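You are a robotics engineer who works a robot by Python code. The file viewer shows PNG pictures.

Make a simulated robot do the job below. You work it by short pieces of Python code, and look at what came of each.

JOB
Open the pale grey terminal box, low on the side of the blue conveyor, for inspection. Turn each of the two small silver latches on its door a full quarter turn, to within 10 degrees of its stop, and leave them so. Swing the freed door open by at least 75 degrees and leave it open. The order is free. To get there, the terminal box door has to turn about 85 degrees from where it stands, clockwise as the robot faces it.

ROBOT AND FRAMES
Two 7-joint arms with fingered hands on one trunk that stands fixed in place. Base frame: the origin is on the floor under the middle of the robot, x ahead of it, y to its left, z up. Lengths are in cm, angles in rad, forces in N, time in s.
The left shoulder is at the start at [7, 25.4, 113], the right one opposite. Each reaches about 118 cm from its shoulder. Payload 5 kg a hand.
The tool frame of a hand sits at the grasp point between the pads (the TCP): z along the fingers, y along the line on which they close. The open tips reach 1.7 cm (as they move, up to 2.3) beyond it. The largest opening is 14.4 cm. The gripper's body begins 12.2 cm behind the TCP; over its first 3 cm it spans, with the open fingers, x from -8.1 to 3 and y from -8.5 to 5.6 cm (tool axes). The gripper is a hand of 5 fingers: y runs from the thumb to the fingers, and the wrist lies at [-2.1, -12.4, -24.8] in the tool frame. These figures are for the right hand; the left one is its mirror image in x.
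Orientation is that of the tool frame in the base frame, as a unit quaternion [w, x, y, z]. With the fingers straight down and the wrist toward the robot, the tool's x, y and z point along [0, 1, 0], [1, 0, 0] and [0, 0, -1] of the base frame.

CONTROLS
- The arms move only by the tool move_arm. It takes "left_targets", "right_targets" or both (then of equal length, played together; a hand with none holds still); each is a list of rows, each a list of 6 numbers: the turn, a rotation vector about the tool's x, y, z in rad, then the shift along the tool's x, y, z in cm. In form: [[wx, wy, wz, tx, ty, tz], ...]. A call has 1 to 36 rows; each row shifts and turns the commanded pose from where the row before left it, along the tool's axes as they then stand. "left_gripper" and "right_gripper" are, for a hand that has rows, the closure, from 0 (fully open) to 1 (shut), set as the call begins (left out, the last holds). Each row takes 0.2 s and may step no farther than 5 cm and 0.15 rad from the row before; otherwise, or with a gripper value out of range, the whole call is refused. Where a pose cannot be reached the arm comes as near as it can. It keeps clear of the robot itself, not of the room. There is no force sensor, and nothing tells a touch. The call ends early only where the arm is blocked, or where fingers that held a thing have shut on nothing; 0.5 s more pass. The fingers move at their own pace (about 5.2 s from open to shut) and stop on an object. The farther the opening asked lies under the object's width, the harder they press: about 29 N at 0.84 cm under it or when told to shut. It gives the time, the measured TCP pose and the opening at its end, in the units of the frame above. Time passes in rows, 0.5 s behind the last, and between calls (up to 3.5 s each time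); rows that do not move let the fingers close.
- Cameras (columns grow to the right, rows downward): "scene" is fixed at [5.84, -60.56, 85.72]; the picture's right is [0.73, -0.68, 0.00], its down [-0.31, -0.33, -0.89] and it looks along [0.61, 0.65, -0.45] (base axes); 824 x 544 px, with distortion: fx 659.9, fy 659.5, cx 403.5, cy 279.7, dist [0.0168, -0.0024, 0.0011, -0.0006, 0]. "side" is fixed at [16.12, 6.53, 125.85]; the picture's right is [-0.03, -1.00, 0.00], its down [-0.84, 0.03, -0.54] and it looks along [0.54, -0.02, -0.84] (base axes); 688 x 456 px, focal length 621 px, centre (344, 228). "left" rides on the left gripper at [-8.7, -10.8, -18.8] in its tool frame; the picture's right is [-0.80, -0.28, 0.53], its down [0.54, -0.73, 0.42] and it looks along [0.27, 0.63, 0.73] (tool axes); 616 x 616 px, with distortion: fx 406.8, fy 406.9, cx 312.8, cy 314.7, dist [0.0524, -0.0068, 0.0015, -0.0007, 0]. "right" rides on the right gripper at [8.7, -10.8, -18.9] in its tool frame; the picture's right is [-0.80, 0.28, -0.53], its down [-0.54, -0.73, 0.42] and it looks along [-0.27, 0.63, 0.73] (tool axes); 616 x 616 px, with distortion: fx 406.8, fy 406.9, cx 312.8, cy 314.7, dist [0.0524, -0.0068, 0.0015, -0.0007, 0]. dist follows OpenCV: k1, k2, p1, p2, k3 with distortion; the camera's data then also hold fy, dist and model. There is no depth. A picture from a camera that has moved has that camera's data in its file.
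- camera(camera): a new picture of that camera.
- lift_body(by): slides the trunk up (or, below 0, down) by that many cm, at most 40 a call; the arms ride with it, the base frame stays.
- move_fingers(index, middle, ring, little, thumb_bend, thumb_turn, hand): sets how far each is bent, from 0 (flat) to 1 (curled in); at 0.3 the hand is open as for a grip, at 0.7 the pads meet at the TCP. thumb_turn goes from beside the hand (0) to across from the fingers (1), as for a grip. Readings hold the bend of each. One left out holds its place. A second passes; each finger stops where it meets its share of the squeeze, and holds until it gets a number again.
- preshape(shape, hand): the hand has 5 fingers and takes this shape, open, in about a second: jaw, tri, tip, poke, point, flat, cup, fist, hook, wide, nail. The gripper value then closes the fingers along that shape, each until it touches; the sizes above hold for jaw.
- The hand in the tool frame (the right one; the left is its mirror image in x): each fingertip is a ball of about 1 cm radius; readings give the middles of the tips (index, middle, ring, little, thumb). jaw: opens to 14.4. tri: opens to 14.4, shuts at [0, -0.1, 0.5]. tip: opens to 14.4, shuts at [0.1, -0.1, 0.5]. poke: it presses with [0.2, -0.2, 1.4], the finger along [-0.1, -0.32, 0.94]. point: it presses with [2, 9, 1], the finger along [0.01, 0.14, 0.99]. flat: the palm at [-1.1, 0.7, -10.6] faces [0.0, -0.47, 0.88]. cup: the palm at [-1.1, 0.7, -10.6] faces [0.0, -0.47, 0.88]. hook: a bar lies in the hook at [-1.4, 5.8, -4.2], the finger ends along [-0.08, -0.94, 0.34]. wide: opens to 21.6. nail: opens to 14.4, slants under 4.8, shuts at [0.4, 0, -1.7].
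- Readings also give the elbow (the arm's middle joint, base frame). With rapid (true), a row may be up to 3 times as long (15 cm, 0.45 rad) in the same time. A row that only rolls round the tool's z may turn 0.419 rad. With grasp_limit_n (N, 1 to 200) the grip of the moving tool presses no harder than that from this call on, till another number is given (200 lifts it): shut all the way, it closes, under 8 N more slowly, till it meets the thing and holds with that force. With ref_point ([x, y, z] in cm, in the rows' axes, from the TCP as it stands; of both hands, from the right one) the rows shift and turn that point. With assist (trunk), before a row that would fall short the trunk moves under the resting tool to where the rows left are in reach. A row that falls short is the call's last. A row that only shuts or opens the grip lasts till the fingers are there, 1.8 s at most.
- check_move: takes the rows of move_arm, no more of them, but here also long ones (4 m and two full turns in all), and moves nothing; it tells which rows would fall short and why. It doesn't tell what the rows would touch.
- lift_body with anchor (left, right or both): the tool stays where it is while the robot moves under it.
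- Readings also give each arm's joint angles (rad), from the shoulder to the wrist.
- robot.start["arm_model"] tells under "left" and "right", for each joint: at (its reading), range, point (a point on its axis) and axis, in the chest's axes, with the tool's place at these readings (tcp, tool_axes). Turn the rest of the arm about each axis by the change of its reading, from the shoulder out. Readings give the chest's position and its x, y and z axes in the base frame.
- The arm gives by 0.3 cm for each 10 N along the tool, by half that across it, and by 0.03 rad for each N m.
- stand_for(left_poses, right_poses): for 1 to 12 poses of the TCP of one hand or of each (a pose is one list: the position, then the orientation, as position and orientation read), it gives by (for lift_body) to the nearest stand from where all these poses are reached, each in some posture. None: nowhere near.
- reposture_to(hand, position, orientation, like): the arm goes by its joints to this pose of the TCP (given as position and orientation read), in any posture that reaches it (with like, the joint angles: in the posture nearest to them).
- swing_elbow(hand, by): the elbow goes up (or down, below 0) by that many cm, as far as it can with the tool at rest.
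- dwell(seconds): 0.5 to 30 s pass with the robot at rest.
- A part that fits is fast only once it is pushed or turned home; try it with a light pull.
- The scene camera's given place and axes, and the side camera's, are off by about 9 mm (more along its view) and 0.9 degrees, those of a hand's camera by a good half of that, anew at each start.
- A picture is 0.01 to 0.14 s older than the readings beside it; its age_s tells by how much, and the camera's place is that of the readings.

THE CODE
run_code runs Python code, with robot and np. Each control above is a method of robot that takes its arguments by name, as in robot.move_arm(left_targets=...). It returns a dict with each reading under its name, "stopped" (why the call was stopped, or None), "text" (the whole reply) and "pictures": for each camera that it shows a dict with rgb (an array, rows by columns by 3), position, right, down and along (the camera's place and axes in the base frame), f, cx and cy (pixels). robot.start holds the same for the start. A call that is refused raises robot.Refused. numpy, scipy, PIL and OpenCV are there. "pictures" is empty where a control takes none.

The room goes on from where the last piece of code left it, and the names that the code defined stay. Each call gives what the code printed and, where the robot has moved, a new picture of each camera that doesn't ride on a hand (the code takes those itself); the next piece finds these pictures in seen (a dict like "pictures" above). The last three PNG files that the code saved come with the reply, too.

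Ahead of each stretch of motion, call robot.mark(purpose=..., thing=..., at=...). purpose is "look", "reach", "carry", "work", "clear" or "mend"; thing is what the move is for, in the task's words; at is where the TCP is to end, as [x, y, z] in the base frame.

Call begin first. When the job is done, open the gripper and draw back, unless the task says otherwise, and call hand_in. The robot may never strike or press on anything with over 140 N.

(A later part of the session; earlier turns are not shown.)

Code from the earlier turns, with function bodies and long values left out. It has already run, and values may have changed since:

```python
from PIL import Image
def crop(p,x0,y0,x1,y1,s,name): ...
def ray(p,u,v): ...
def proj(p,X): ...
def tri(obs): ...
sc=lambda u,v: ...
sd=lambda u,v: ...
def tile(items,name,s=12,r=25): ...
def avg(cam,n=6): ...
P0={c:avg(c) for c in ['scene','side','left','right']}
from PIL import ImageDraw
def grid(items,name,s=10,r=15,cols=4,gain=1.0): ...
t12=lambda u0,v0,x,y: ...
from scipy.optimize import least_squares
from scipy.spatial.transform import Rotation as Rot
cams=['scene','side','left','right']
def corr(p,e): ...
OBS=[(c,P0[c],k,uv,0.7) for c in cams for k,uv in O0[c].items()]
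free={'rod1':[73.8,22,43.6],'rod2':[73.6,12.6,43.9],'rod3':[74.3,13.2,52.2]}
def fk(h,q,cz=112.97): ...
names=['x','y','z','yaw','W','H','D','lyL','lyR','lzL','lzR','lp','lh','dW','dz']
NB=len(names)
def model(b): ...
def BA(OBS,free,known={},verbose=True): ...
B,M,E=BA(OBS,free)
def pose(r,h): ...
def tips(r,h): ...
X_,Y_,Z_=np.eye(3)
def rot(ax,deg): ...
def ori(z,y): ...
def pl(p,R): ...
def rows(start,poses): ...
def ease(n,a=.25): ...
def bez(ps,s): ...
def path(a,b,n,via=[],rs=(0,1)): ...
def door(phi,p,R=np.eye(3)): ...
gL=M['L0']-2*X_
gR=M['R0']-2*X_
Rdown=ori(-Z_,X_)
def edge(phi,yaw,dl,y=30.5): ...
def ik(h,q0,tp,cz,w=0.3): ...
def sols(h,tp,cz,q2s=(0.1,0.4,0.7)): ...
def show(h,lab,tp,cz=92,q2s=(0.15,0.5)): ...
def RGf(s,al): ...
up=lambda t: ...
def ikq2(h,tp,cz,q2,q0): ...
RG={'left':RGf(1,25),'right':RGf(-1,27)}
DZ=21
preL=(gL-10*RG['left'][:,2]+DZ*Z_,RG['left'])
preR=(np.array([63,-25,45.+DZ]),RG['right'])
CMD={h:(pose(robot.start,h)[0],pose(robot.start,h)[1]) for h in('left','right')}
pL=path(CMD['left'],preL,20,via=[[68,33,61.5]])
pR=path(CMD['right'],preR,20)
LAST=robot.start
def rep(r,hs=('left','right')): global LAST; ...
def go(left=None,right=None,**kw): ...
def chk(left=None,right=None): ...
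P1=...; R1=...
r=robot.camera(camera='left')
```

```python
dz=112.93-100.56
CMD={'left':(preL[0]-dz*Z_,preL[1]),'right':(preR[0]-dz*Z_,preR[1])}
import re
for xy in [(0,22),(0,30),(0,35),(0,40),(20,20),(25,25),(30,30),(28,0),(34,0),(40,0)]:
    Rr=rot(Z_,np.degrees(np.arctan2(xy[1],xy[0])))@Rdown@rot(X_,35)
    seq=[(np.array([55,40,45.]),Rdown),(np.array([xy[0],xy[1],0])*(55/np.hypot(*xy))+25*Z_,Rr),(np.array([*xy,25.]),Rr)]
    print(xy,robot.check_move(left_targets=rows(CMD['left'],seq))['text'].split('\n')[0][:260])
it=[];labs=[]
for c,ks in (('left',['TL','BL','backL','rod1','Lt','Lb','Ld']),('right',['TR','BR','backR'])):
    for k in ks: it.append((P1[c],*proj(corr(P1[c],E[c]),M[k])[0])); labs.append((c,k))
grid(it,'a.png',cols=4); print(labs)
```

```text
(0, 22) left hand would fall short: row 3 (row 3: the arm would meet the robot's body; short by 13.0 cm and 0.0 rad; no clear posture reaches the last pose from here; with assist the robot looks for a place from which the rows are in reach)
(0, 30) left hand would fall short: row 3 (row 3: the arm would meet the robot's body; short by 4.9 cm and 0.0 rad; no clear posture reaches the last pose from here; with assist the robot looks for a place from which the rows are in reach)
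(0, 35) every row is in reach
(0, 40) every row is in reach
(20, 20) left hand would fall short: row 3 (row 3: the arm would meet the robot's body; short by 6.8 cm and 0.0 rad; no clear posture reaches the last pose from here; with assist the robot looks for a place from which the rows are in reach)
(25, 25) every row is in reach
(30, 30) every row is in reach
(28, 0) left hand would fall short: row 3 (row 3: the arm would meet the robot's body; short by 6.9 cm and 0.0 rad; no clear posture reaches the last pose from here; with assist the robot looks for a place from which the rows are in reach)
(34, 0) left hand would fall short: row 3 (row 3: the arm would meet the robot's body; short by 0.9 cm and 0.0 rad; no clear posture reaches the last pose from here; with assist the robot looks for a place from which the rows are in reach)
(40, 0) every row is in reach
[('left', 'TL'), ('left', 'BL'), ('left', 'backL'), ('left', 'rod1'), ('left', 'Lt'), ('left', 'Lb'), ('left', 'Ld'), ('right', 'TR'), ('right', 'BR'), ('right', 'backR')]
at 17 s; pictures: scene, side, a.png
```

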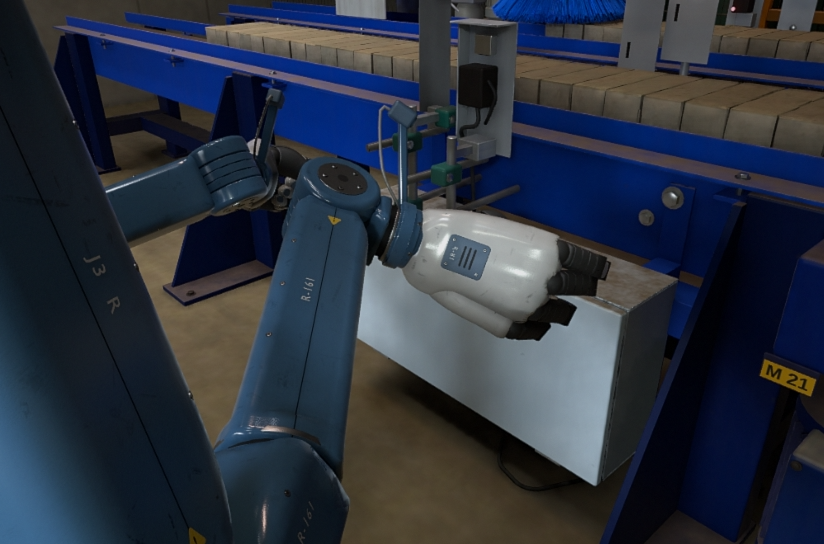

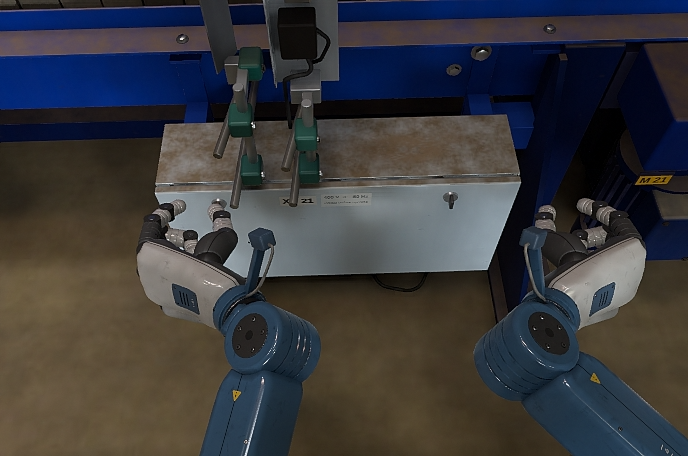

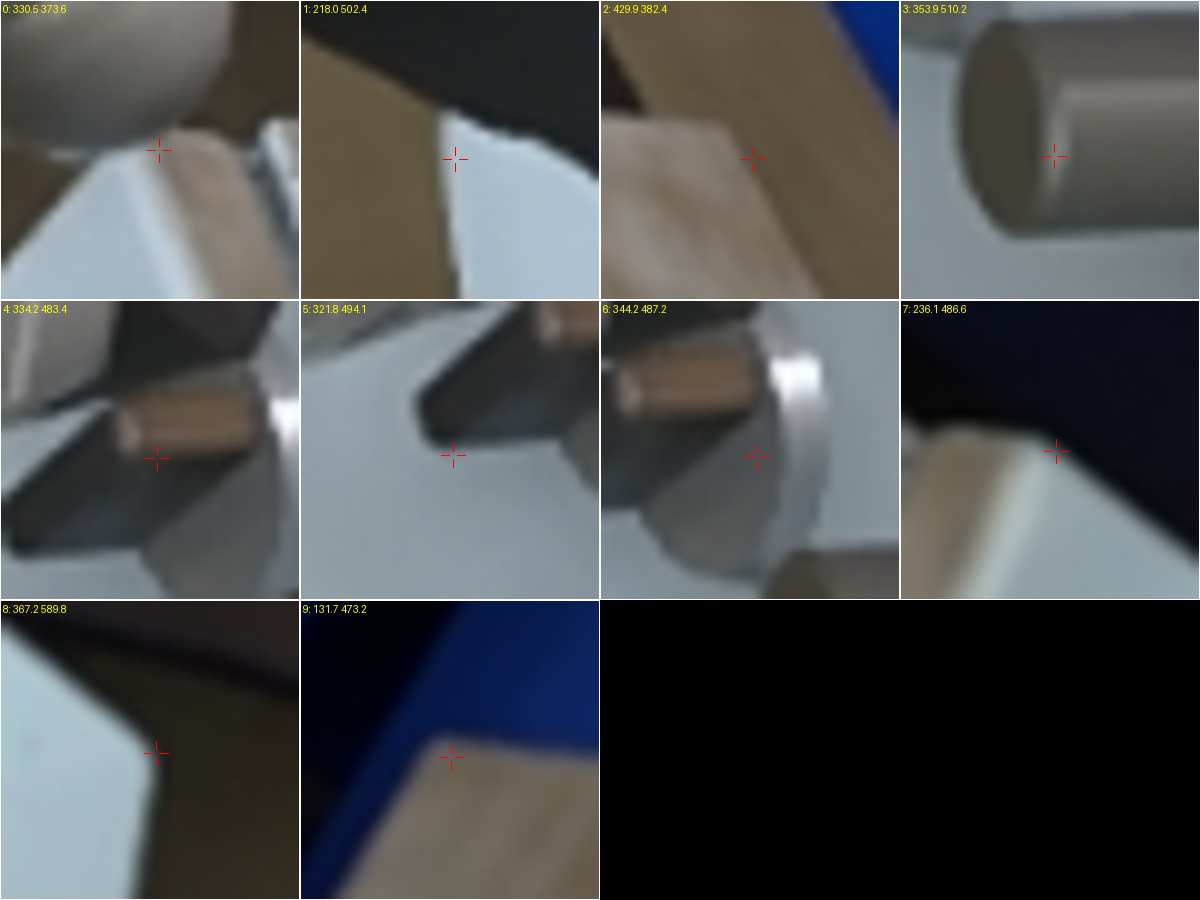

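```python
def gp(i,x,y,it,s=10,r=15,cols=4):
    p,u,v=it[i]; x-=(i%cols)*2*r*s; y-=(i//cols)*2*r*s
    return (round(u)-r+x/s-.5,round(v)-r+y/s-.5)
for i,(x,y),sg in [(0,(127,132),1.0),(2,(724,121),.7),(3,(1003,131),1.5),(4,(121,428),.7),(5,(419,432),.8),(6,(713,421),1.2),(7,(1040,432),.7),(8,(157,745),.7),(9,(436,733),.7)]:
    OBS.append((labs[i][0],it[i][0],labs[i][1],gp(i,x,y,it),sg))
OBS=[(c,p,k,uv,(1.5 if k.startswith('rod') else s)) for c,p,k,uv,s in OBS]
def BA(OBS,free,known={},verbose=True):
    fk_=list(free); pics=[]
    for c,p,*_ in OBS:
        if c in('left','right') and id(p) not in pics: pics.append(id(p))
    n0=NB+24+3*len(fk_)
    x0=np.r_[[77.2,5.9,42,0,60,30,15,20,-18.7,3.2,3.2,2.1,1.1,0,0],np.zeros(24),np.ravel([free[k] for k in fk_]),np.zeros(6*len(pics))]
    def unpack(x):
        m=model(x[:NB]); m.update({k:x[NB+24+3*i:NB+27+3*i] for i,k in enumerate(fk_)}); m.update(known)
        return m,{c:x[NB+6*i:NB+6+6*i] for i,c in enumerate(cams)},{k:x[n0+6*i:n0+6*i+6] for i,k in enumerate(pics)}
    def res(x):
        m,E,N=unpack(x); r=[]; cp={}
        for c,p,k,uv,s in OBS:
            if id(p) not in cp: cp[id(p)]=corr(p,E[c]+N.get(id(p),0))
            r+=list((proj(corr(p,E[c]) if k.startswith('own') else cp[id(p)],m[k])[0]-uv)/s)
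        for c in cams:
            f=1 if c in('scene','side') else .55
            r+=list(E[c][:3]/(.009*f))+list(E[c][3:]/(np.array([.5,.5,.8])*f))
        for k in N: r+=list(N[k][:3]/.0015)+list(N[k][3:]/.08)
        r+=[x[13]/.15,x[14]/.15,(x[9]-x[10])/.2]
        return np.array(r)
    s=least_squares(res,x0,x_scale='jac'); m,E,N=unpack(s.x)
    sd_=np.sqrt(np.diag(np.linalg.inv(s.jac.T@s.jac)))
    if verbose:
        print('cost',s.cost,len(s.fun)-len(s.x)); print({n:(round(a,3),round(b,3)) for n,a,b in zip(names,s.x.tolist(),sd_.tolist())})
        for c in cams: print(c,E[c])
        for k in ['L0','R0','TL','BR']+fk_: print(k,m[k])
        for i,(c,p,k,uv,sg) in enumerate(OBS):
            if np.abs(s.fun[2*i:2*i+2]).max()>1.5: print('res',c,k,s.fun[2*i:2*i+2]*sg)
    return s.x[:NB],m,E
B,M,E=BA(OBS,free)
gL=M['L0']-2*X_; gR=M['R0']-2*X_
chk([(gL,rot(X_,a)@RG['left']) for a in (0,30,60,75,90,100,110)])
chk(right=[(gR,rot(X_,a)@RG['right']) for a in (0,30,60,75,90,100,110)])
chk([edge(25,25,0),edge(60,25,20),edge(75,25,30),edge(90,25,45),edge(95,25,45)])
```

```text
cost 18.334651940987367 81
{'x': (76.941, 0.185), 'y': (5.839, 0.084), 'z': (42.322, 0.331), 'yaw': (0.0, 0.002), 'W': (59.979, 0.39), 'H': (30.02, 0.246), 'D': (14.765, 0.143), 'lyL': (20.181, 0.132), 'lyR': (-18.641, 0.127), 'lzL': (3.298, 0.089), 'lzR': (3.299, 0.084), 'lp': (1.977, 0.037), 'lh': (1.035, 0.04), 'dW': (0.074, 0.049), 'dz': (0.174, 0.086)}
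scene [-0.003 -0.018  0.006  0.194 -0.145 -1.064]
side [-0.001 -0.005  0.002 -0.006  0.093  1.281]
left [-0.005 -0.     0.001 -0.068 -0.006 -0.462]
right [-0.002  0.001 -0.001  0.045  0.218  0.118]
L0 [76.932 26.021 39.024]
R0 [ 76.95  -12.802  39.023]
TL [76.927 35.829 42.322]
BR [ 76.956 -24.15   12.301]
rod1 [72.522 22.461 44.111]
rod2 [72.466 13.176 44.286]
rod3 [73.126 13.655 52.692]
left_targets 7 max turn 0.524 max step 15.37
every row is in reach
left fingertips at the last pose, as now bent (base frame): [[75.8, 24.6, 41.2], [68.0, 25.3, 38.3], [66.3, 26.4, 38.2], [64.8, 27.3, 38.4], [75.3, 27.1, 36.8]]
right_targets 7 max turn 0.524 max step 22.47
every row is in reach
right fingertips at the last pose, as now bent (base frame): [[75.8, -12.6, 36.8], [68.0, -14.2, 39.3], [66.2, -13.5, 40.1], [64.7, -12.7, 40.6], [75.1, -13.6, 41.7]]
left_targets 5 max turn 1.588 max step 16.84
every row is in reach
left fingertips at the last pose, as now bent (base frame): [[51.6, 28.8, 10.6], [46.0, 34.5, 13.1], [45.7, 36.4, 13.6], [45.5, 38.1, 14.1], [49.0, 31.1, 6.9]]
at 19 s; pictures: scene, side
```

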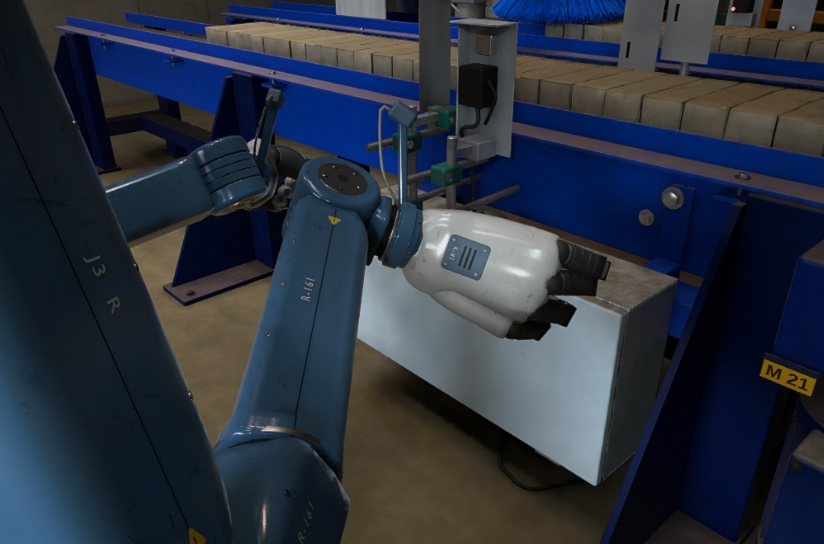

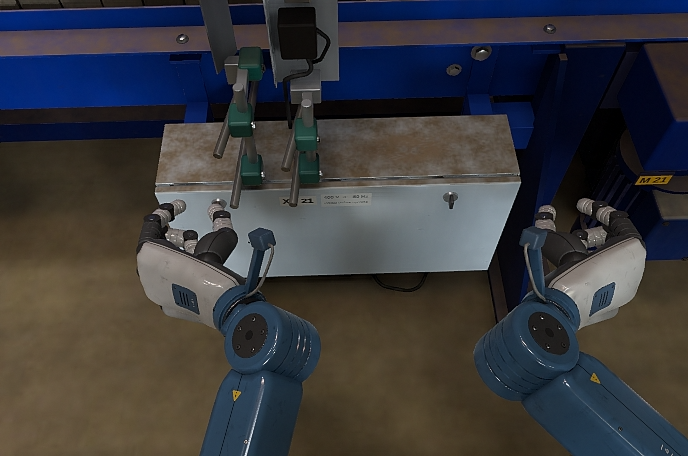

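```python
stL=(gL-4*RG['left'][:,2],RG['left'])
pL=path(CMD['left'],stL,8,via=[gL-9*RG['left'][:,2]])
robot.mark(purpose='reach',thing='left silver latch',at=gL.round(1).tolist())
r=go(pL,left_gripper=0.85); R2=r
P2={c:avg(c,3) for c in ['left','side']}
Image.fromarray(P2['left']['rgb']).resize((1232,1232),Image.BICUBIC).save('b.png')
it=[];labs=[]
for c,ks in (('left',['TL','backL','rod1','Lt','Lb','Ld']),):
    for k in ks: it.append((P2[c],*proj(corr(P2[c],E[c]),M[k])[0])); labs.append((c,k))
for c in ('left','side'):
    for i in (0,4): it.append((P2[c],*proj(corr(P2[c],E[c]),tips(r,'left')[i])[0]))
grid(it,'a.png',cols=4,s=6,r=25); print(labs)
```

```text
t 21.5 stopped None chest [0.35, 0.03, 100.57]
left [71.28 25.99 40.8 ] err [-0.026 -0.031  0.086] [ 0.1 -0.3 -0.1] gap 3.19 
  q [-0.045, 0.145, -0.414, 1.642, -1.096, -1.129, 2.738] elbow [8.04, 30.64, 53.82] 
  bend [0.62, 0.93, 0.95, 0.96, 0.64, 1.0] [[-0.93, 2.33, 0.64], [1.89, -0.5, -6.75], [3.68, -0.98, -7.84], [5.17, -1.17, -8.82], [-0.01, -2.17, 0.44]]
[('left', 'TL'), ('left', 'backL'), ('left', 'rod1'), ('left', 'Lt'), ('left', 'Lb'), ('left', 'Ld')]
at 22 s; pictures: scene, side, b.png, a.png
```

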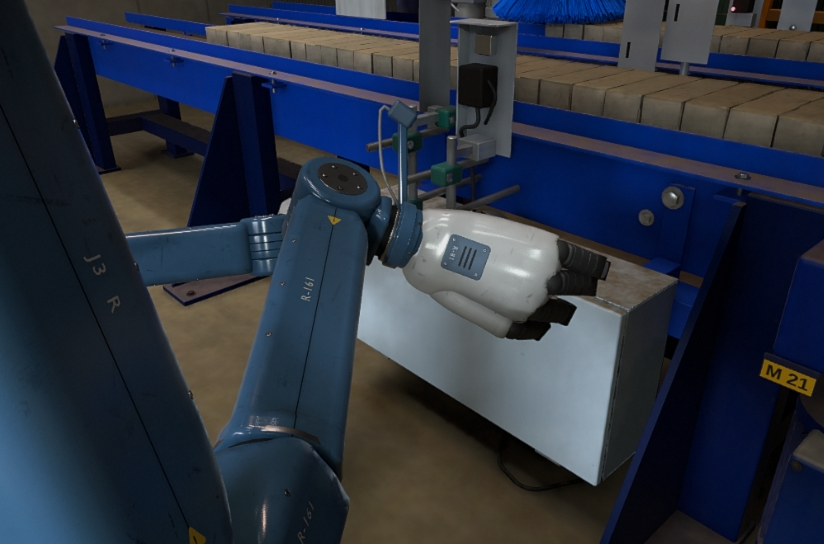

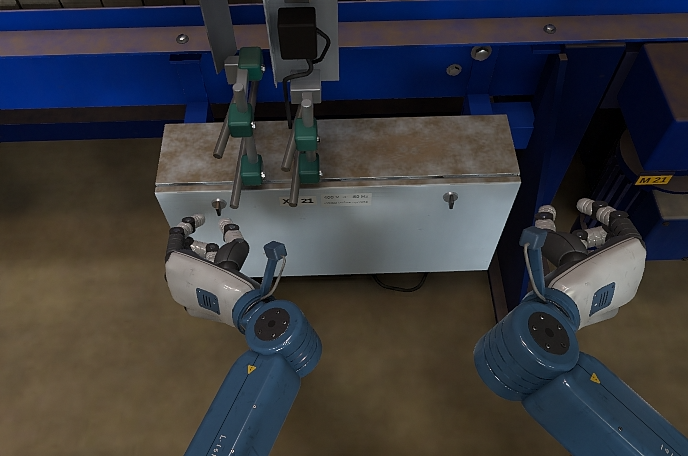

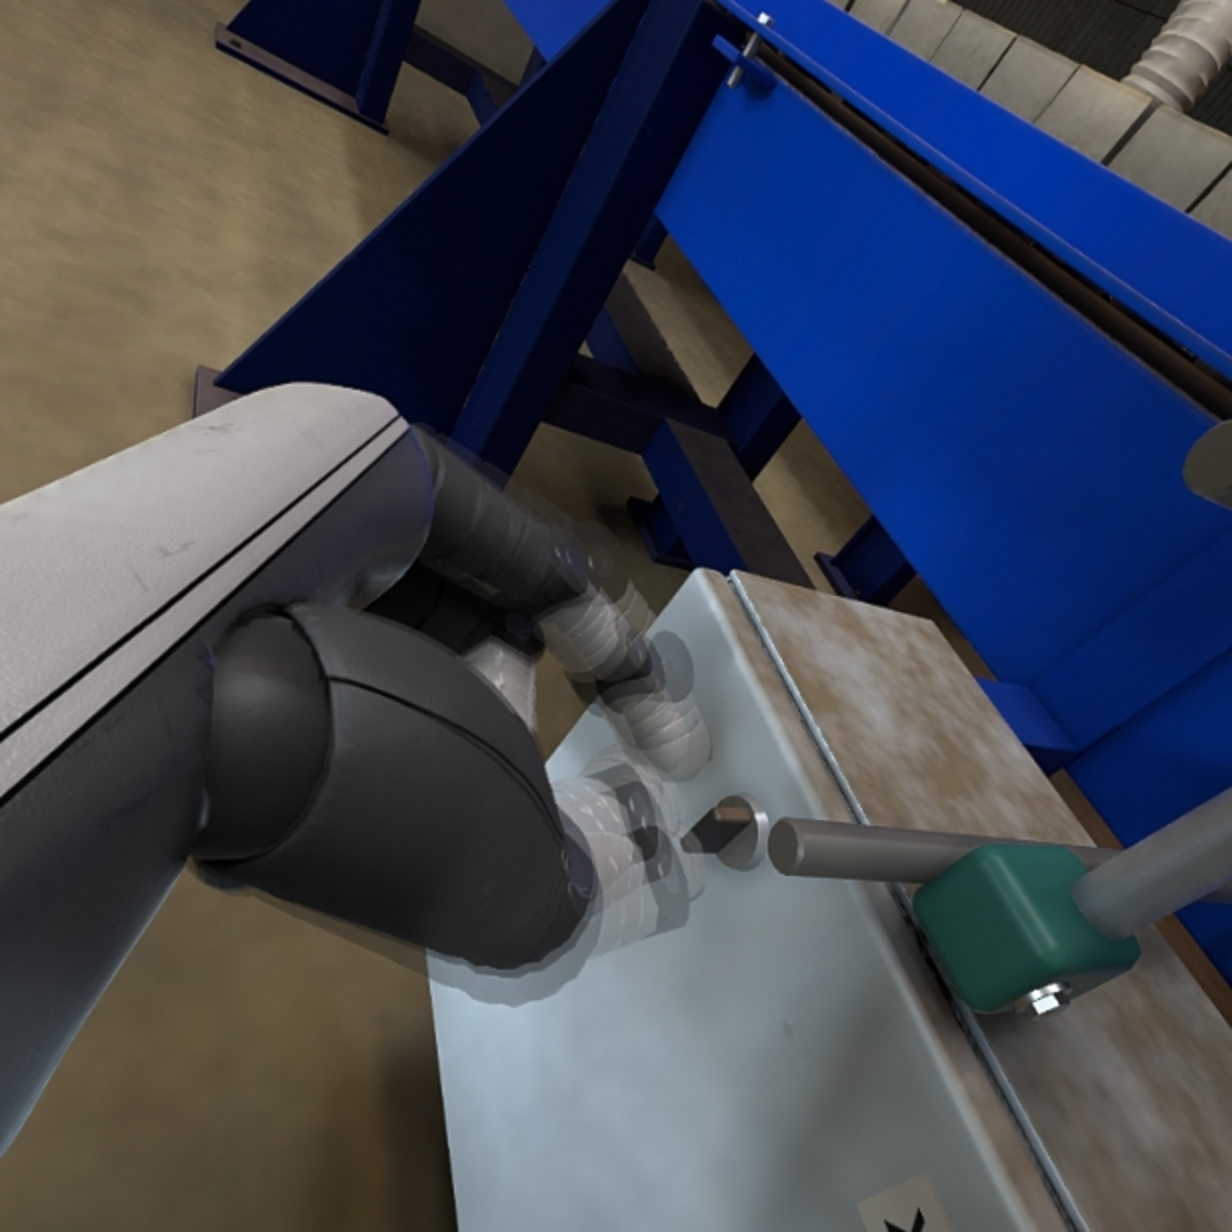

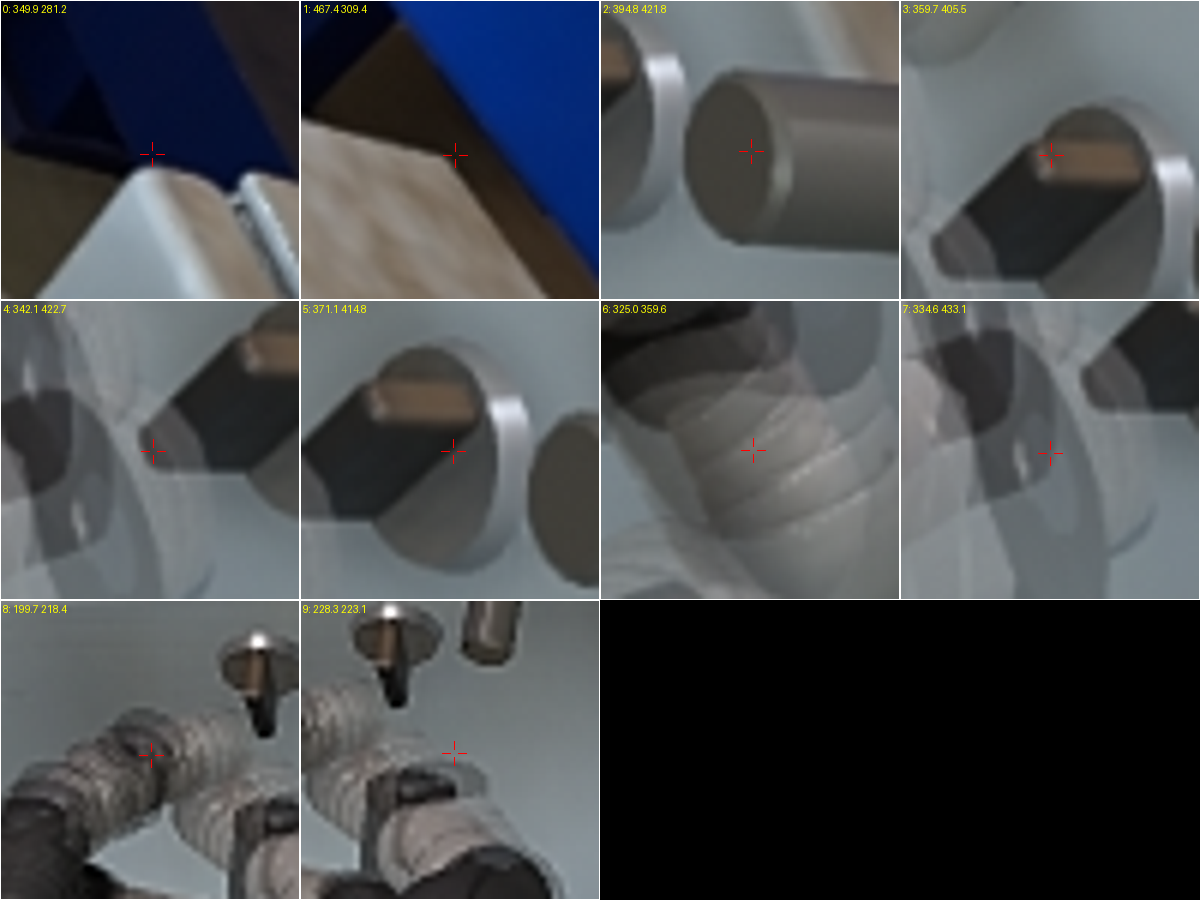

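```python
ps=[robot.camera(camera='left')['pictures']['left'] for _ in range(4)]
r=robot.dwell(seconds=0.5); rep(r)
ps+=[robot.camera(camera='left')['pictures']['left'] for _ in range(4)]
grid([(p,330,390) for p in ps],'a.png',s=2,r=80)
```

```text
t 25.8 stopped None chest [0.35, 0.03, 100.57]
left [71.26 25.99 40.82] err [-0.046 -0.031  0.106] [ 0.1 -0.2 -0.1] gap 3.06 
  q [-0.045, 0.145, -0.414, 1.644, -1.094, -1.131, 2.737] elbow [8.04, 30.64, 53.82] 
  bend [0.71, 0.98, 0.98, 0.99, 0.65, 1.0] [[-1.24, 1.0, 0.03], [2.0, -0.71, -7.69], [3.73, -0.95, -8.47], [5.06, -1.01, -9.41], [-0.21, -0.26, -0.13]]
right [ 62.96 -25.07  53.79] err [-0.04 -0.07  0.16] [0.1 0.3 0.1] gap 3.49 
  q [-0.014, 0.428, -0.677, 2.1, -0.862, -1.593, 2.608] elbow [9.22, -42.7, 57.14] 
  bend [0.62, 0.93, 0.95, 0.96, 0.61, 1.0] [[1.06, 2.43, 0.57], [-1.93, -0.48, -6.56], [-3.61, -1.02, -7.77], [-5.2, -1.23, -8.65], [0.08, -2.59, 0.43]]
at 26 s; pictures: scene, side, a.png
```

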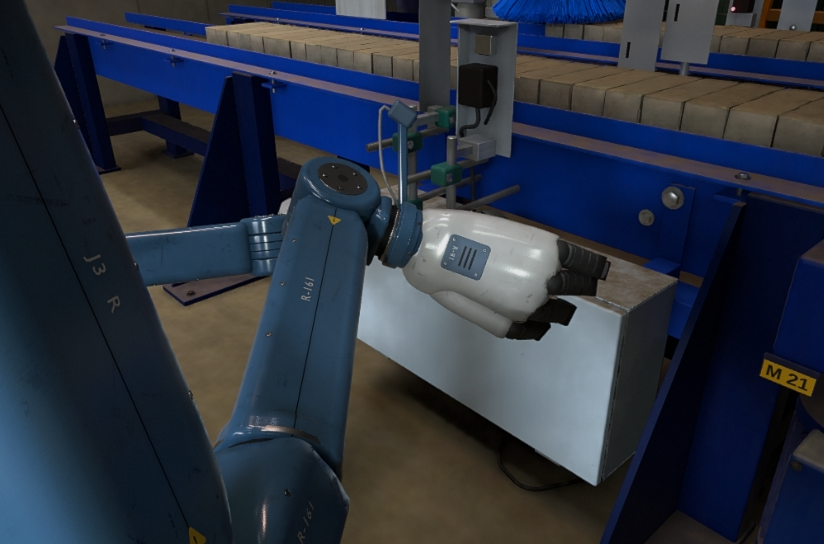

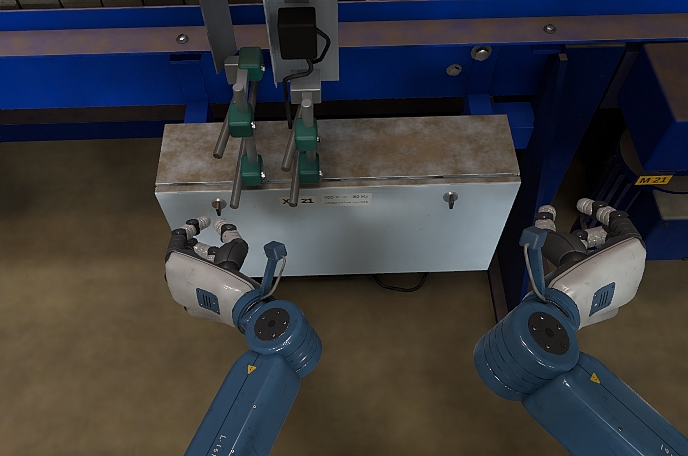

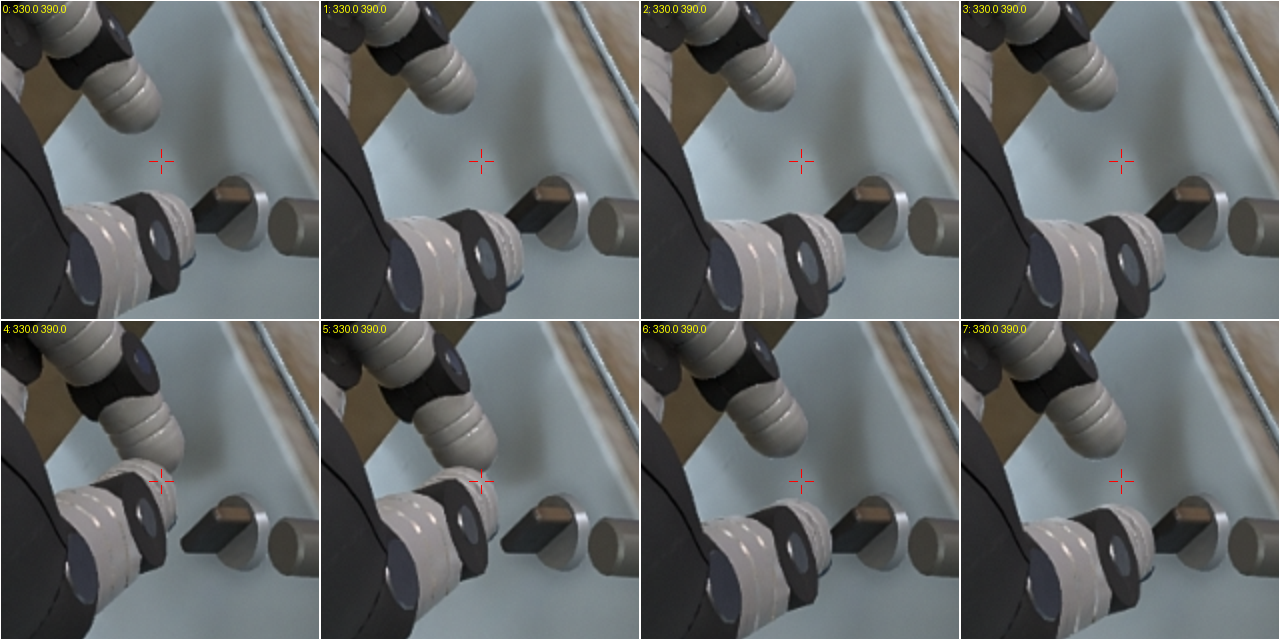

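```python
PL2=ps[4]
robot.mark(purpose='reach',thing='left silver latch',at=gL.round(1).tolist())
r=robot.move_fingers(hand='left',index=0.63,middle=0.9,ring=0.92,little=0.93,thumb_bend=0.63,thumb_turn=0.95); rep(r,['left'])
ps=[robot.camera(camera='left')['pictures']['left'] for _ in range(8)]
grid([(p,330,390) for p in ps],'a.png',s=2,r=80)
```

```text
t 27.9 stopped None chest [0.35, 0.03, 100.57]
left [71.27 25.99 40.82] err [-0.036 -0.031  0.106] [ 0.1 -0.2 -0.1] gap 3.4 
  q [-0.045, 0.145, -0.414, 1.644, -1.094, -1.129, 2.737] elbow [8.04, 30.64, 53.82] 
  bend [0.62, 0.95, 0.95, 0.97, 0.62, 0.98] [[-0.91, 2.27, 0.59], [1.67, -1.07, -7.01], [3.47, -1.6, -7.89], [4.89, -1.5, -8.75], [-0.94, -2.64, 0.39]]
at 29 s; pictures: scene, side, a.png
```

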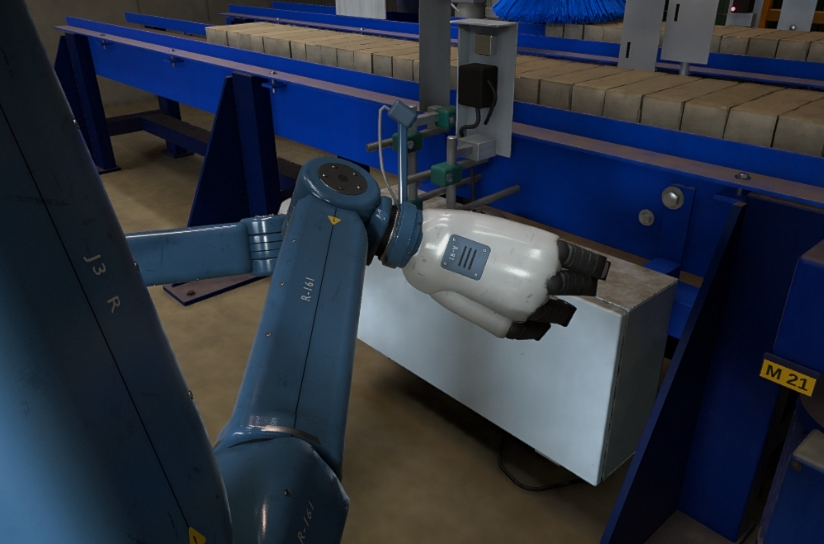

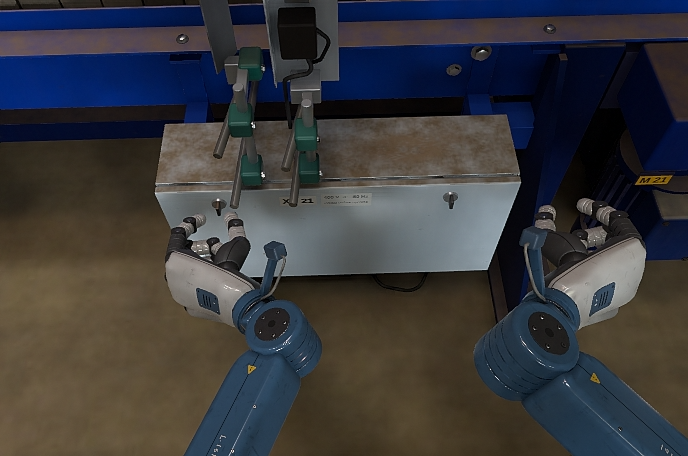

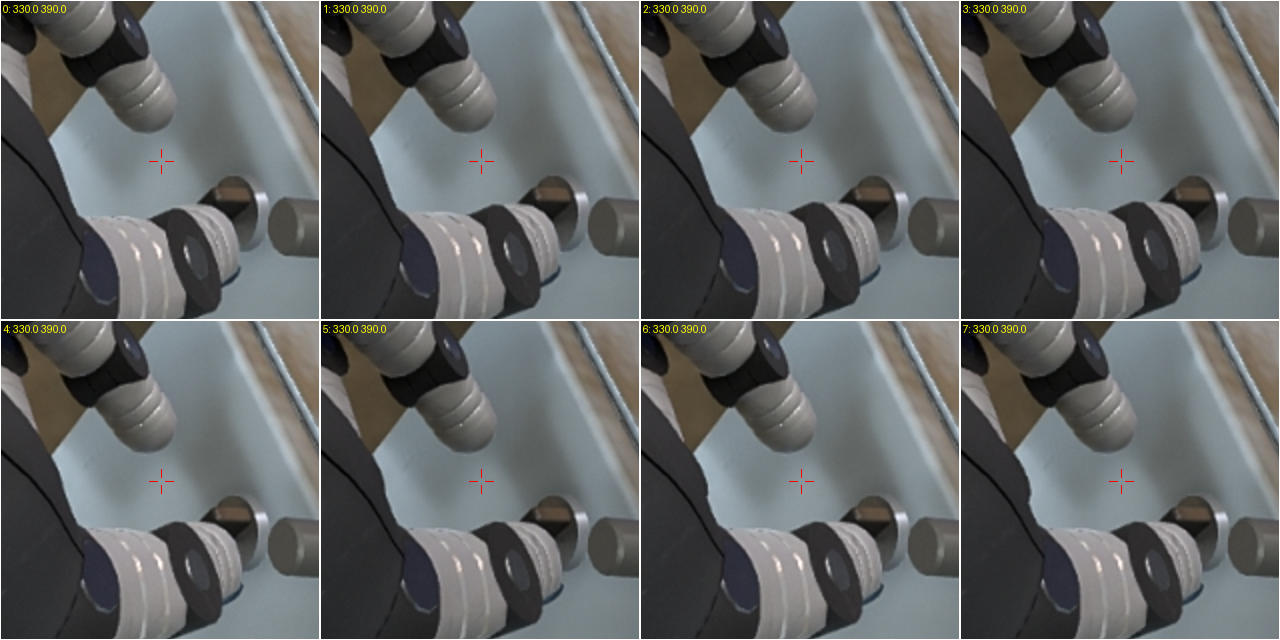

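```python
r=robot.dwell(seconds=0.5); rep(r,['left']); R3=r
P3={c:avg(c,3) for c in ['left','side']}
for i,(x,y),sg in [(0,(142,166),1.0),(1,(447,156),.7),(2,(729,158),1.5),(3,(1038,160),.7),(4,(141,455),.7),(5,(451,454),.7)]:
    OBS.append((labs[i][0],it[i][0],labs[i][1],gp(i,x,y,it,s=6,r=25),sg))
B,M,E=BA(OBS,free)
def overlay(p,c,center,curves,s=6,r=50,gain=1.2):
    q=corr(p,E[c]); u,v=proj(q,center)[0]; ui,vi=int(round(u)),int(round(v))
    a=np.clip(p['rgb'].astype(float)*gain,0,255).astype(np.uint8)
    im=Image.fromarray(a).crop((ui-r,vi-r,ui+r,vi+r)).resize((2*r*s,2*r*s),Image.BICUBIC); d=ImageDraw.Draw(im)
    for cv,col in curves:
        if isinstance(cv,tuple):
            C,rr=cv; w=C-q['position']; w/=np.linalg.norm(w); e1=np.cross(w,Z_); e1/=np.linalg.norm(e1); e2=np.cross(w,e1)
            cv=np.array([C+rr*(np.cos(t)*e1+np.sin(t)*e2) for t in np.linspace(0,2*np.pi,40)])
        uv=(proj(q,cv)-[ui-r,vi-r]+.5)*s; d.line([tuple(x) for x in uv],fill=col)
    return np.asarray(im)
def latch(s,ang=0,phi=0):
    o=M[s+'0']; t=np.linspace(0,2*np.pi,40); out=[]
    for dx in (0,-.4): out.append((np.c_[0*t+dx,1.3*np.cos(t),1.3*np.sin(t)],(0,255,0)))
    Q=rot(X_,ang)
    for dx in (-.4,-2.0): out.append((np.array([[dx,.3,1.05],[dx,-.3,1.05],[dx,-.3,-1.05],[dx,.3,-1.05],[dx,.3,1.05]])@Q.T,(255,255,0)))
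    return [(np.array([door(phi,o+x)[0] for x in c]),col) for c,col in out]
def balls(r,h,idx=(0,4)): return [((tips(r,h)[i],.95),(255,0,0)) for i in idx]
a=overlay(P3['left'],'left',(M['Lc']+tips(R3,'left')[0])/2,latch('L')+balls(R3,'left'),s=5,r=60)
b=overlay(P3['side'],'side',M['Lc'],latch('L')+balls(R3,'left'),s=10,r=30)
c=overlay(P0['left'],'left',tips(robot.start,'left')[1],balls(robot.start,'left',(0,1,2)),s=5,r=60)
d=overlay(P0['left'],'left',M['Lc'],latch('L'),s=10,r=30)
Image.fromarray(np.vstack([np.hstack([a,b]),np.hstack([c,d])])).save('a.png')
```

```text
t 31.7 stopped None chest [0.35, 0.03, 100.57]
left [71.27 25.98 40.82] err [-0.036 -0.041  0.106] [ 0.1 -0.2 -0.1] gap 3.39 
  q [-0.045, 0.145, -0.414, 1.644, -1.094, -1.129, 2.737] elbow [8.04, 30.64, 53.82] 
  bend [0.63, 0.9, 0.92, 0.93, 0.64, 0.98] [[-0.91, 2.27, 0.59], [1.35, -1.86, -5.67], [3.4, -2.23, -6.8], [4.66, -1.95, -7.89], [-0.92, -2.61, 0.45]]
cost 21.204249202528686 93
{'x': (76.993, 0.165), 'y': (5.835, 0.083), 'z': (42.181, 0.29), 'yaw': (0.001, 0.002), 'W': (60.088, 0.359), 'H': (30.069, 0.228), 'D': (14.787, 0.126), 'lyL': (20.205, 0.126), 'lyR': (-18.67, 0.12), 'lzL': (3.256, 0.077), 'lzR': (3.271, 0.082), 'lp': (2.011, 0.033), 'lh': (1.036, 0.03), 'dW': (0.075, 0.048), 'dz': (0.206, 0.076)}
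scene [-0.003 -0.018  0.006  0.193 -0.069 -1.209]
side [-0.001 -0.005  0.002  0.012  0.134  1.232]
left [-0.005 -0.001  0.002 -0.028 -0.005 -0.483]
right [-0.001  0.001 -0.002  0.08   0.242  0.145]
L0 [76.976 26.04  38.924]
R0 [ 77.008 -12.835  38.91 ]
TL [76.968 35.879 42.181]
BR [ 77.017 -24.209  12.112]
rod1 [72.532 22.486 43.97 ]
rod2 [72.489 13.183 44.181]
rod3 [73.148 13.662 52.603]
at 33 s; pictures: scene, side, a.png
```

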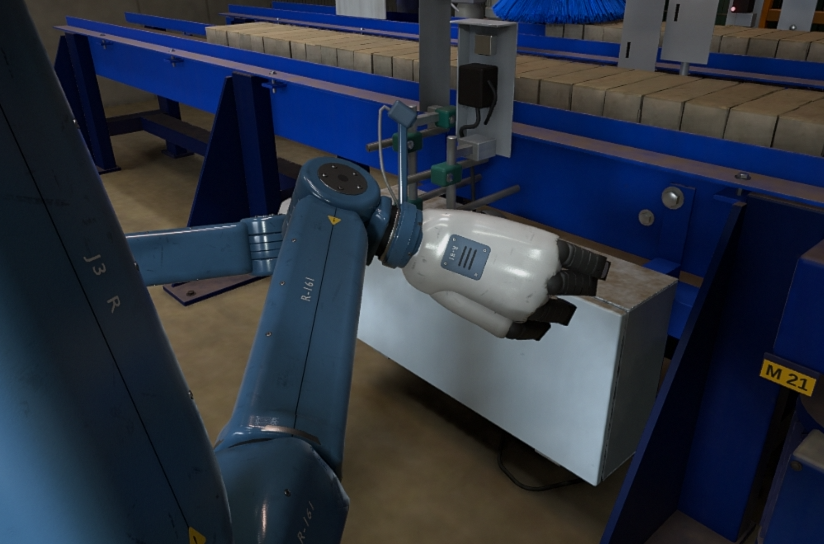

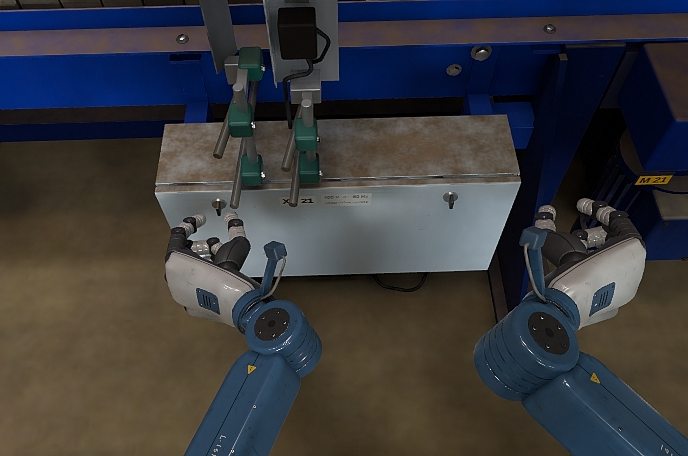

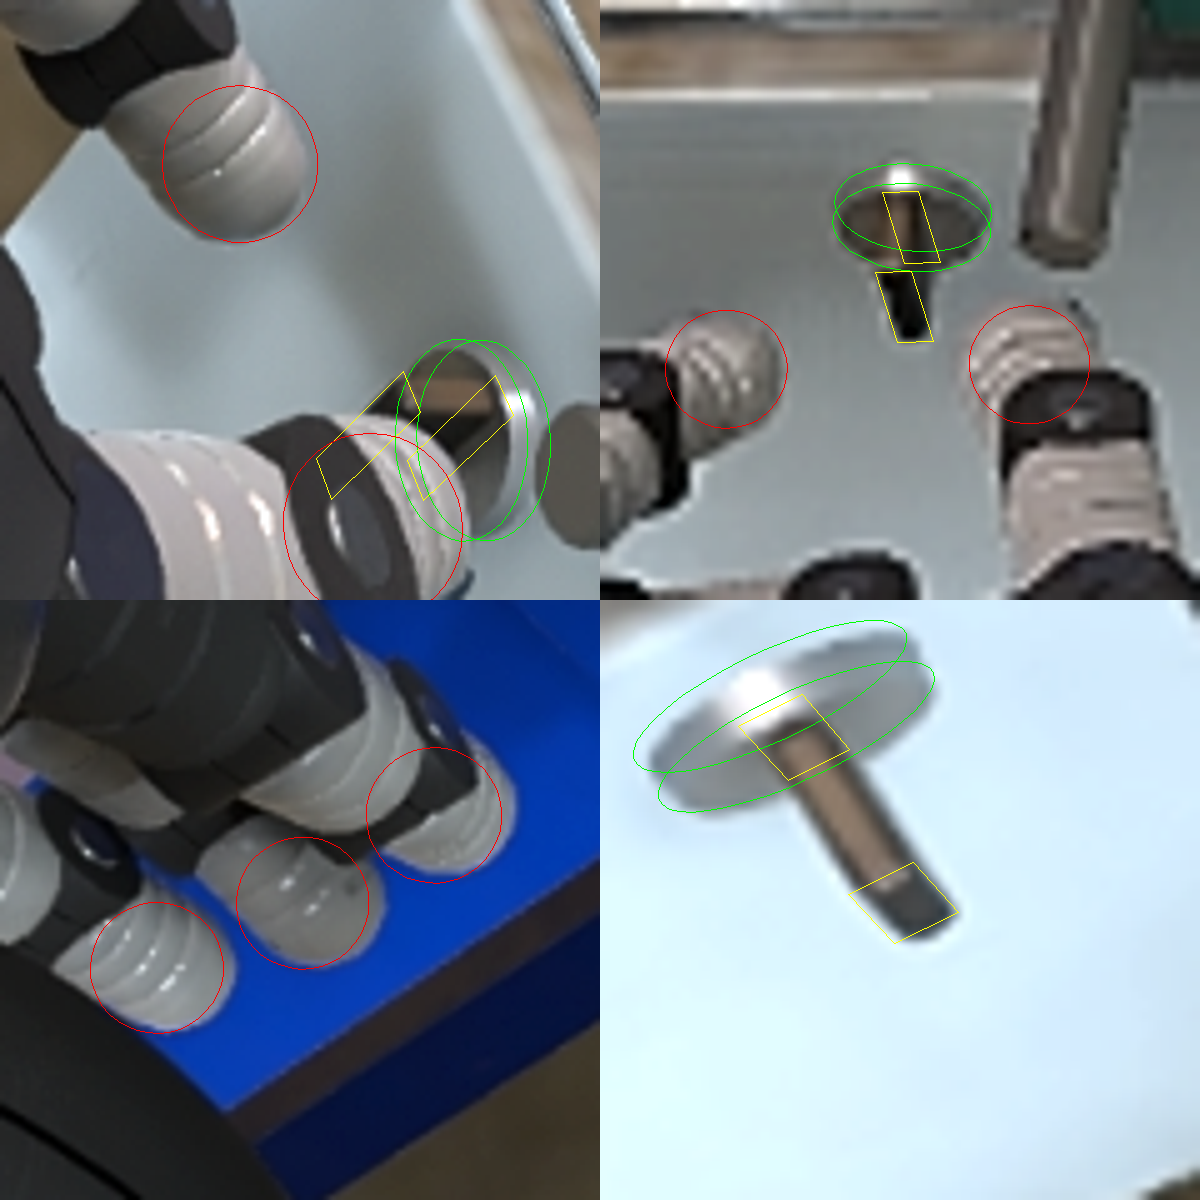

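```python
PIN={'left':np.array([-.92,-.08,.52])}
def at_pinch(h,pt,R): return (np.asarray(pt)-R@PIN[h],R)
cL=M['L0']+np.array([-1.36,0.03,-0.08])
robot.mark(purpose='reach',thing='left silver latch',at=at_pinch('left',cL,RG['left'])[0].round(1).tolist())
r=go(path(CMD['left'],at_pinch('left',cL,RG['left']),6))
def look(h,s,r,ang=0,phi=0,ov=True):
    p=robot.camera(camera=h)['pictures'][h]; q=robot.camera(camera='side')['pictures']['side']
    cv=latch(s,ang,phi)+balls(r,h) if ov else []
    c=door(phi,M[s+'c'])[0]
    return np.hstack([overlay(p,h,c,cv,s=5,r=60),overlay(q,'side',c,cv,s=10,r=30)])
a=look('left','L',r); print(tips(r,'left')[[0,4]]-M['L0'])
if np.linalg.norm(pose(r,'left')[0]-CMD['left'][0])<.4:
    r=robot.move_fingers(hand='left',index=0.76,thumb_bend=0.76); rep(r,['left'])
b=look('left','L',r); print(tips(r,'left')[[0,4]]-M['L0'])
Image.fromarray(np.vstack([a,b])).save('a.png')
```

```text
t 34.6 stopped None chest [0.34, 0.03, 100.58]
left [74.77 26.   38.33] err [ 0.014 -0.15   0.1  ] [ 0.1 -0.3 -0.2] gap 3.34 
  q [0.031, 0.134, -0.419, 1.506, -1.101, -1.093, 2.798] elbow [11.55, 30.12, 53.95] 
  bend [0.63, 0.9, 0.92, 0.93, 0.63, 0.98] [[-0.91, 2.27, 0.59], [1.35, -1.86, -5.67], [3.4, -2.23, -6.8], [4.66, -1.95, -7.89], [-0.89, -2.51, 0.46]]
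[[-1.283  2.225 -0.008]
 [-1.425 -2.554  0.017]]
t 36.3 stopped None chest [0.35, 0.03, 100.58]
left [74.79 26.15 38.28] err [ 0.034 -0.     0.05 ] [ 0.  -0.3  0. ] gap 0.74 
  q [0.031, 0.134, -0.419, 1.508, -1.103, -1.094, 2.798] elbow [11.53, 30.6, 54.19] 
  bend [0.71, 0.9, 0.92, 0.93, 0.68, 0.97] [[-0.87, 1.06, 0.25], [1.35, -1.86, -5.67], [3.4, -2.23, -6.8], [4.66, -1.95, -7.89], [-1.38, -1.19, 0.4]]
[[-1.596  1.17   0.042]
 [-1.247 -1.08   0.443]]
at 37 s; pictures: scene, side, a.png
```

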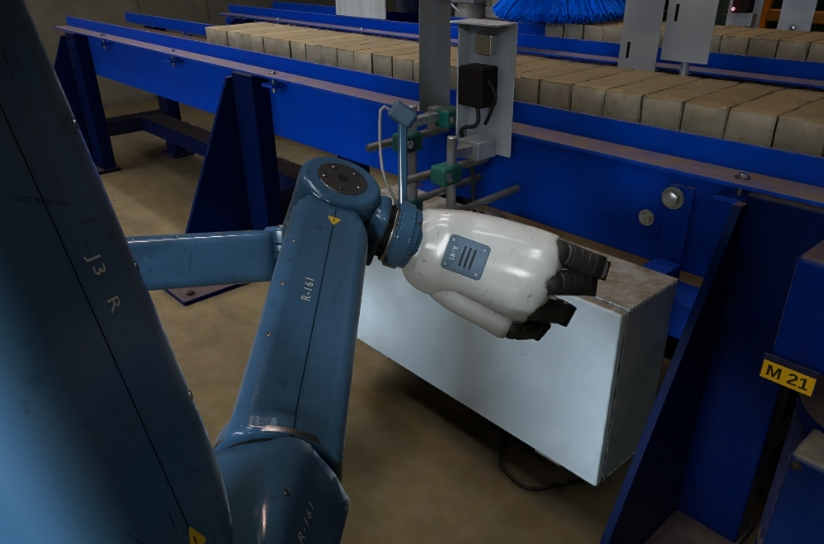

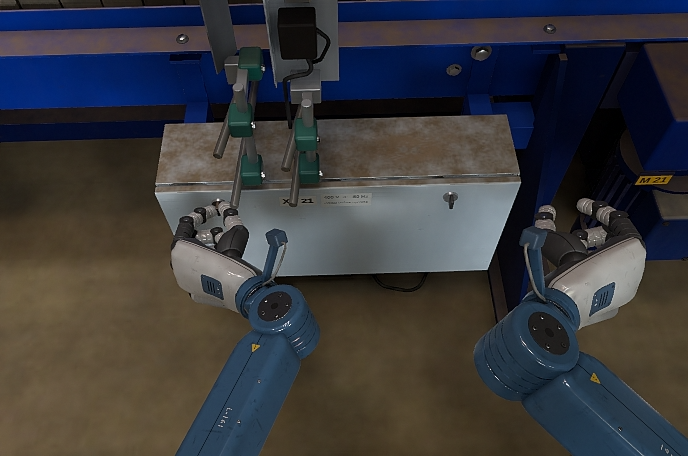

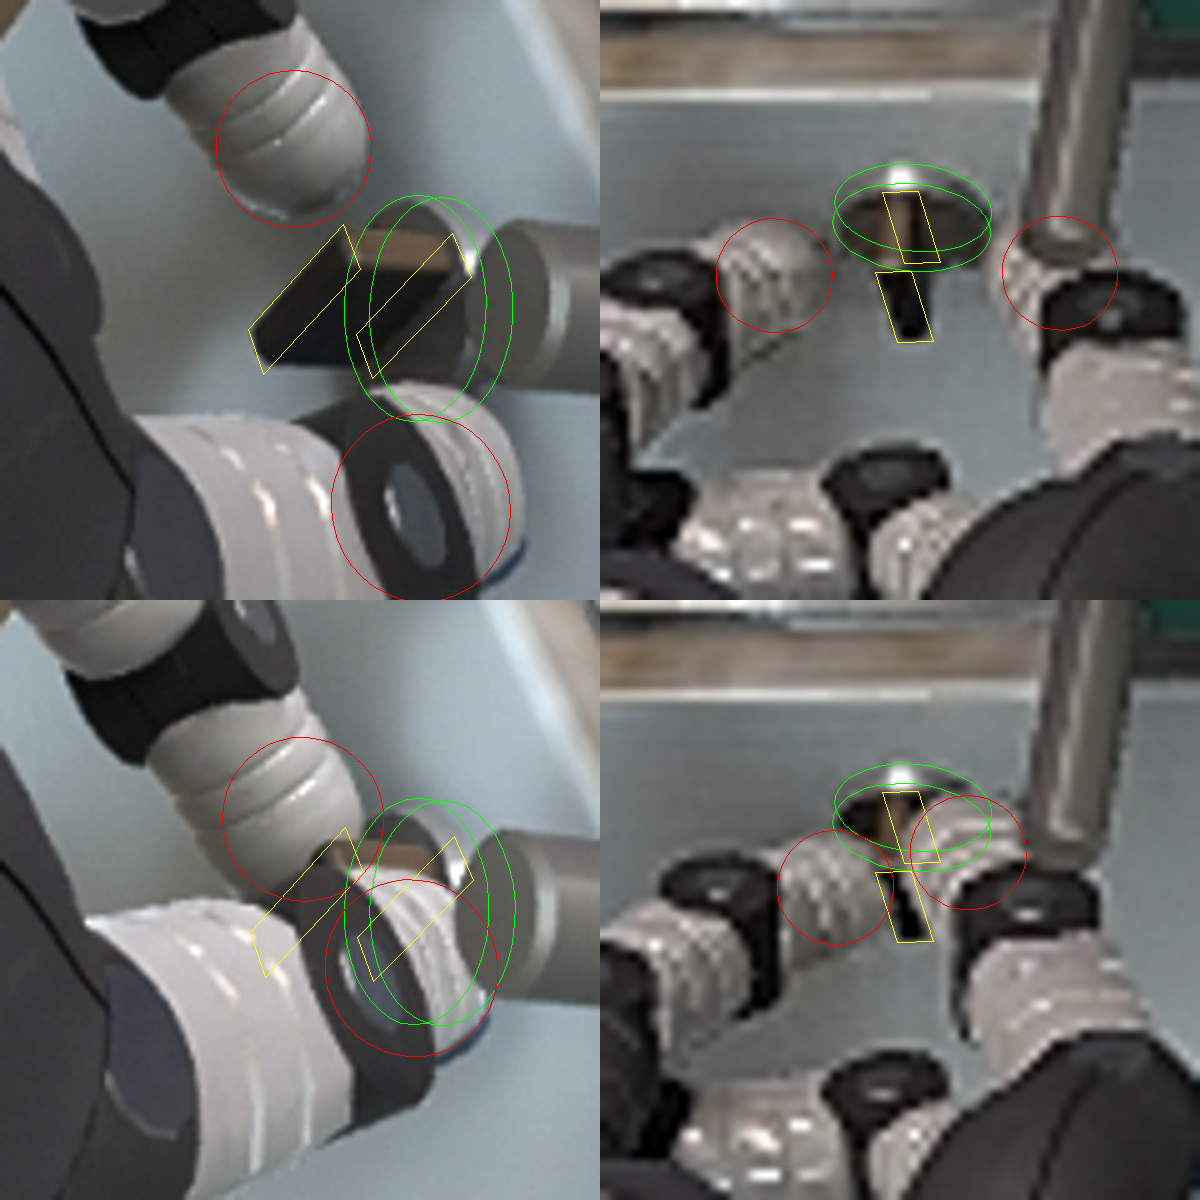

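```python
def turn(h,c,deg,n):
    p,R=CMD[h]; return [(c+rot(X_,deg*s)@(p-c),rot(X_,deg*s)@R) for s in ease(n)]
axL=M['L0']+np.array([0,0.03,-0.05])
robot.mark(purpose='work',thing='left silver latch',at=turn('left',axL,90,2)[-1][0].round(1).tolist())
r=go(turn('left',axL,30,6))
print((tips(r,'left')[[0,4]]-M['L0'])@rot(X_,30))
Image.fromarray(np.vstack([look('left','L',r,30),look('left','L',r,ov=False)])).save('a.png')
```

```text
t 38.5 stopped None chest [0.34, -0.13, 100.63]
left [74.59 26.52 38.47] err [-0.166  0.058  0.113] [-0.3 -0.2 -0.3] gap 0.76 
  q [0.103, 0.141, -0.546, 1.285, -1.485, -1.26, 2.765] elbow [14.62, 30.39, 54.67] 
  bend [0.71, 0.9, 0.92, 0.93, 0.68, 0.96] [[-0.87, 1.06, 0.25], [1.35, -1.86, -5.67], [3.4, -2.23, -6.8], [4.79, -2.07, -7.91], [-1.53, -1.26, 0.29]]
[[-1.793  1.251  0.046]
 [-1.486 -1.066  0.642]]
at 39 s; pictures: scene, side, a.png
```

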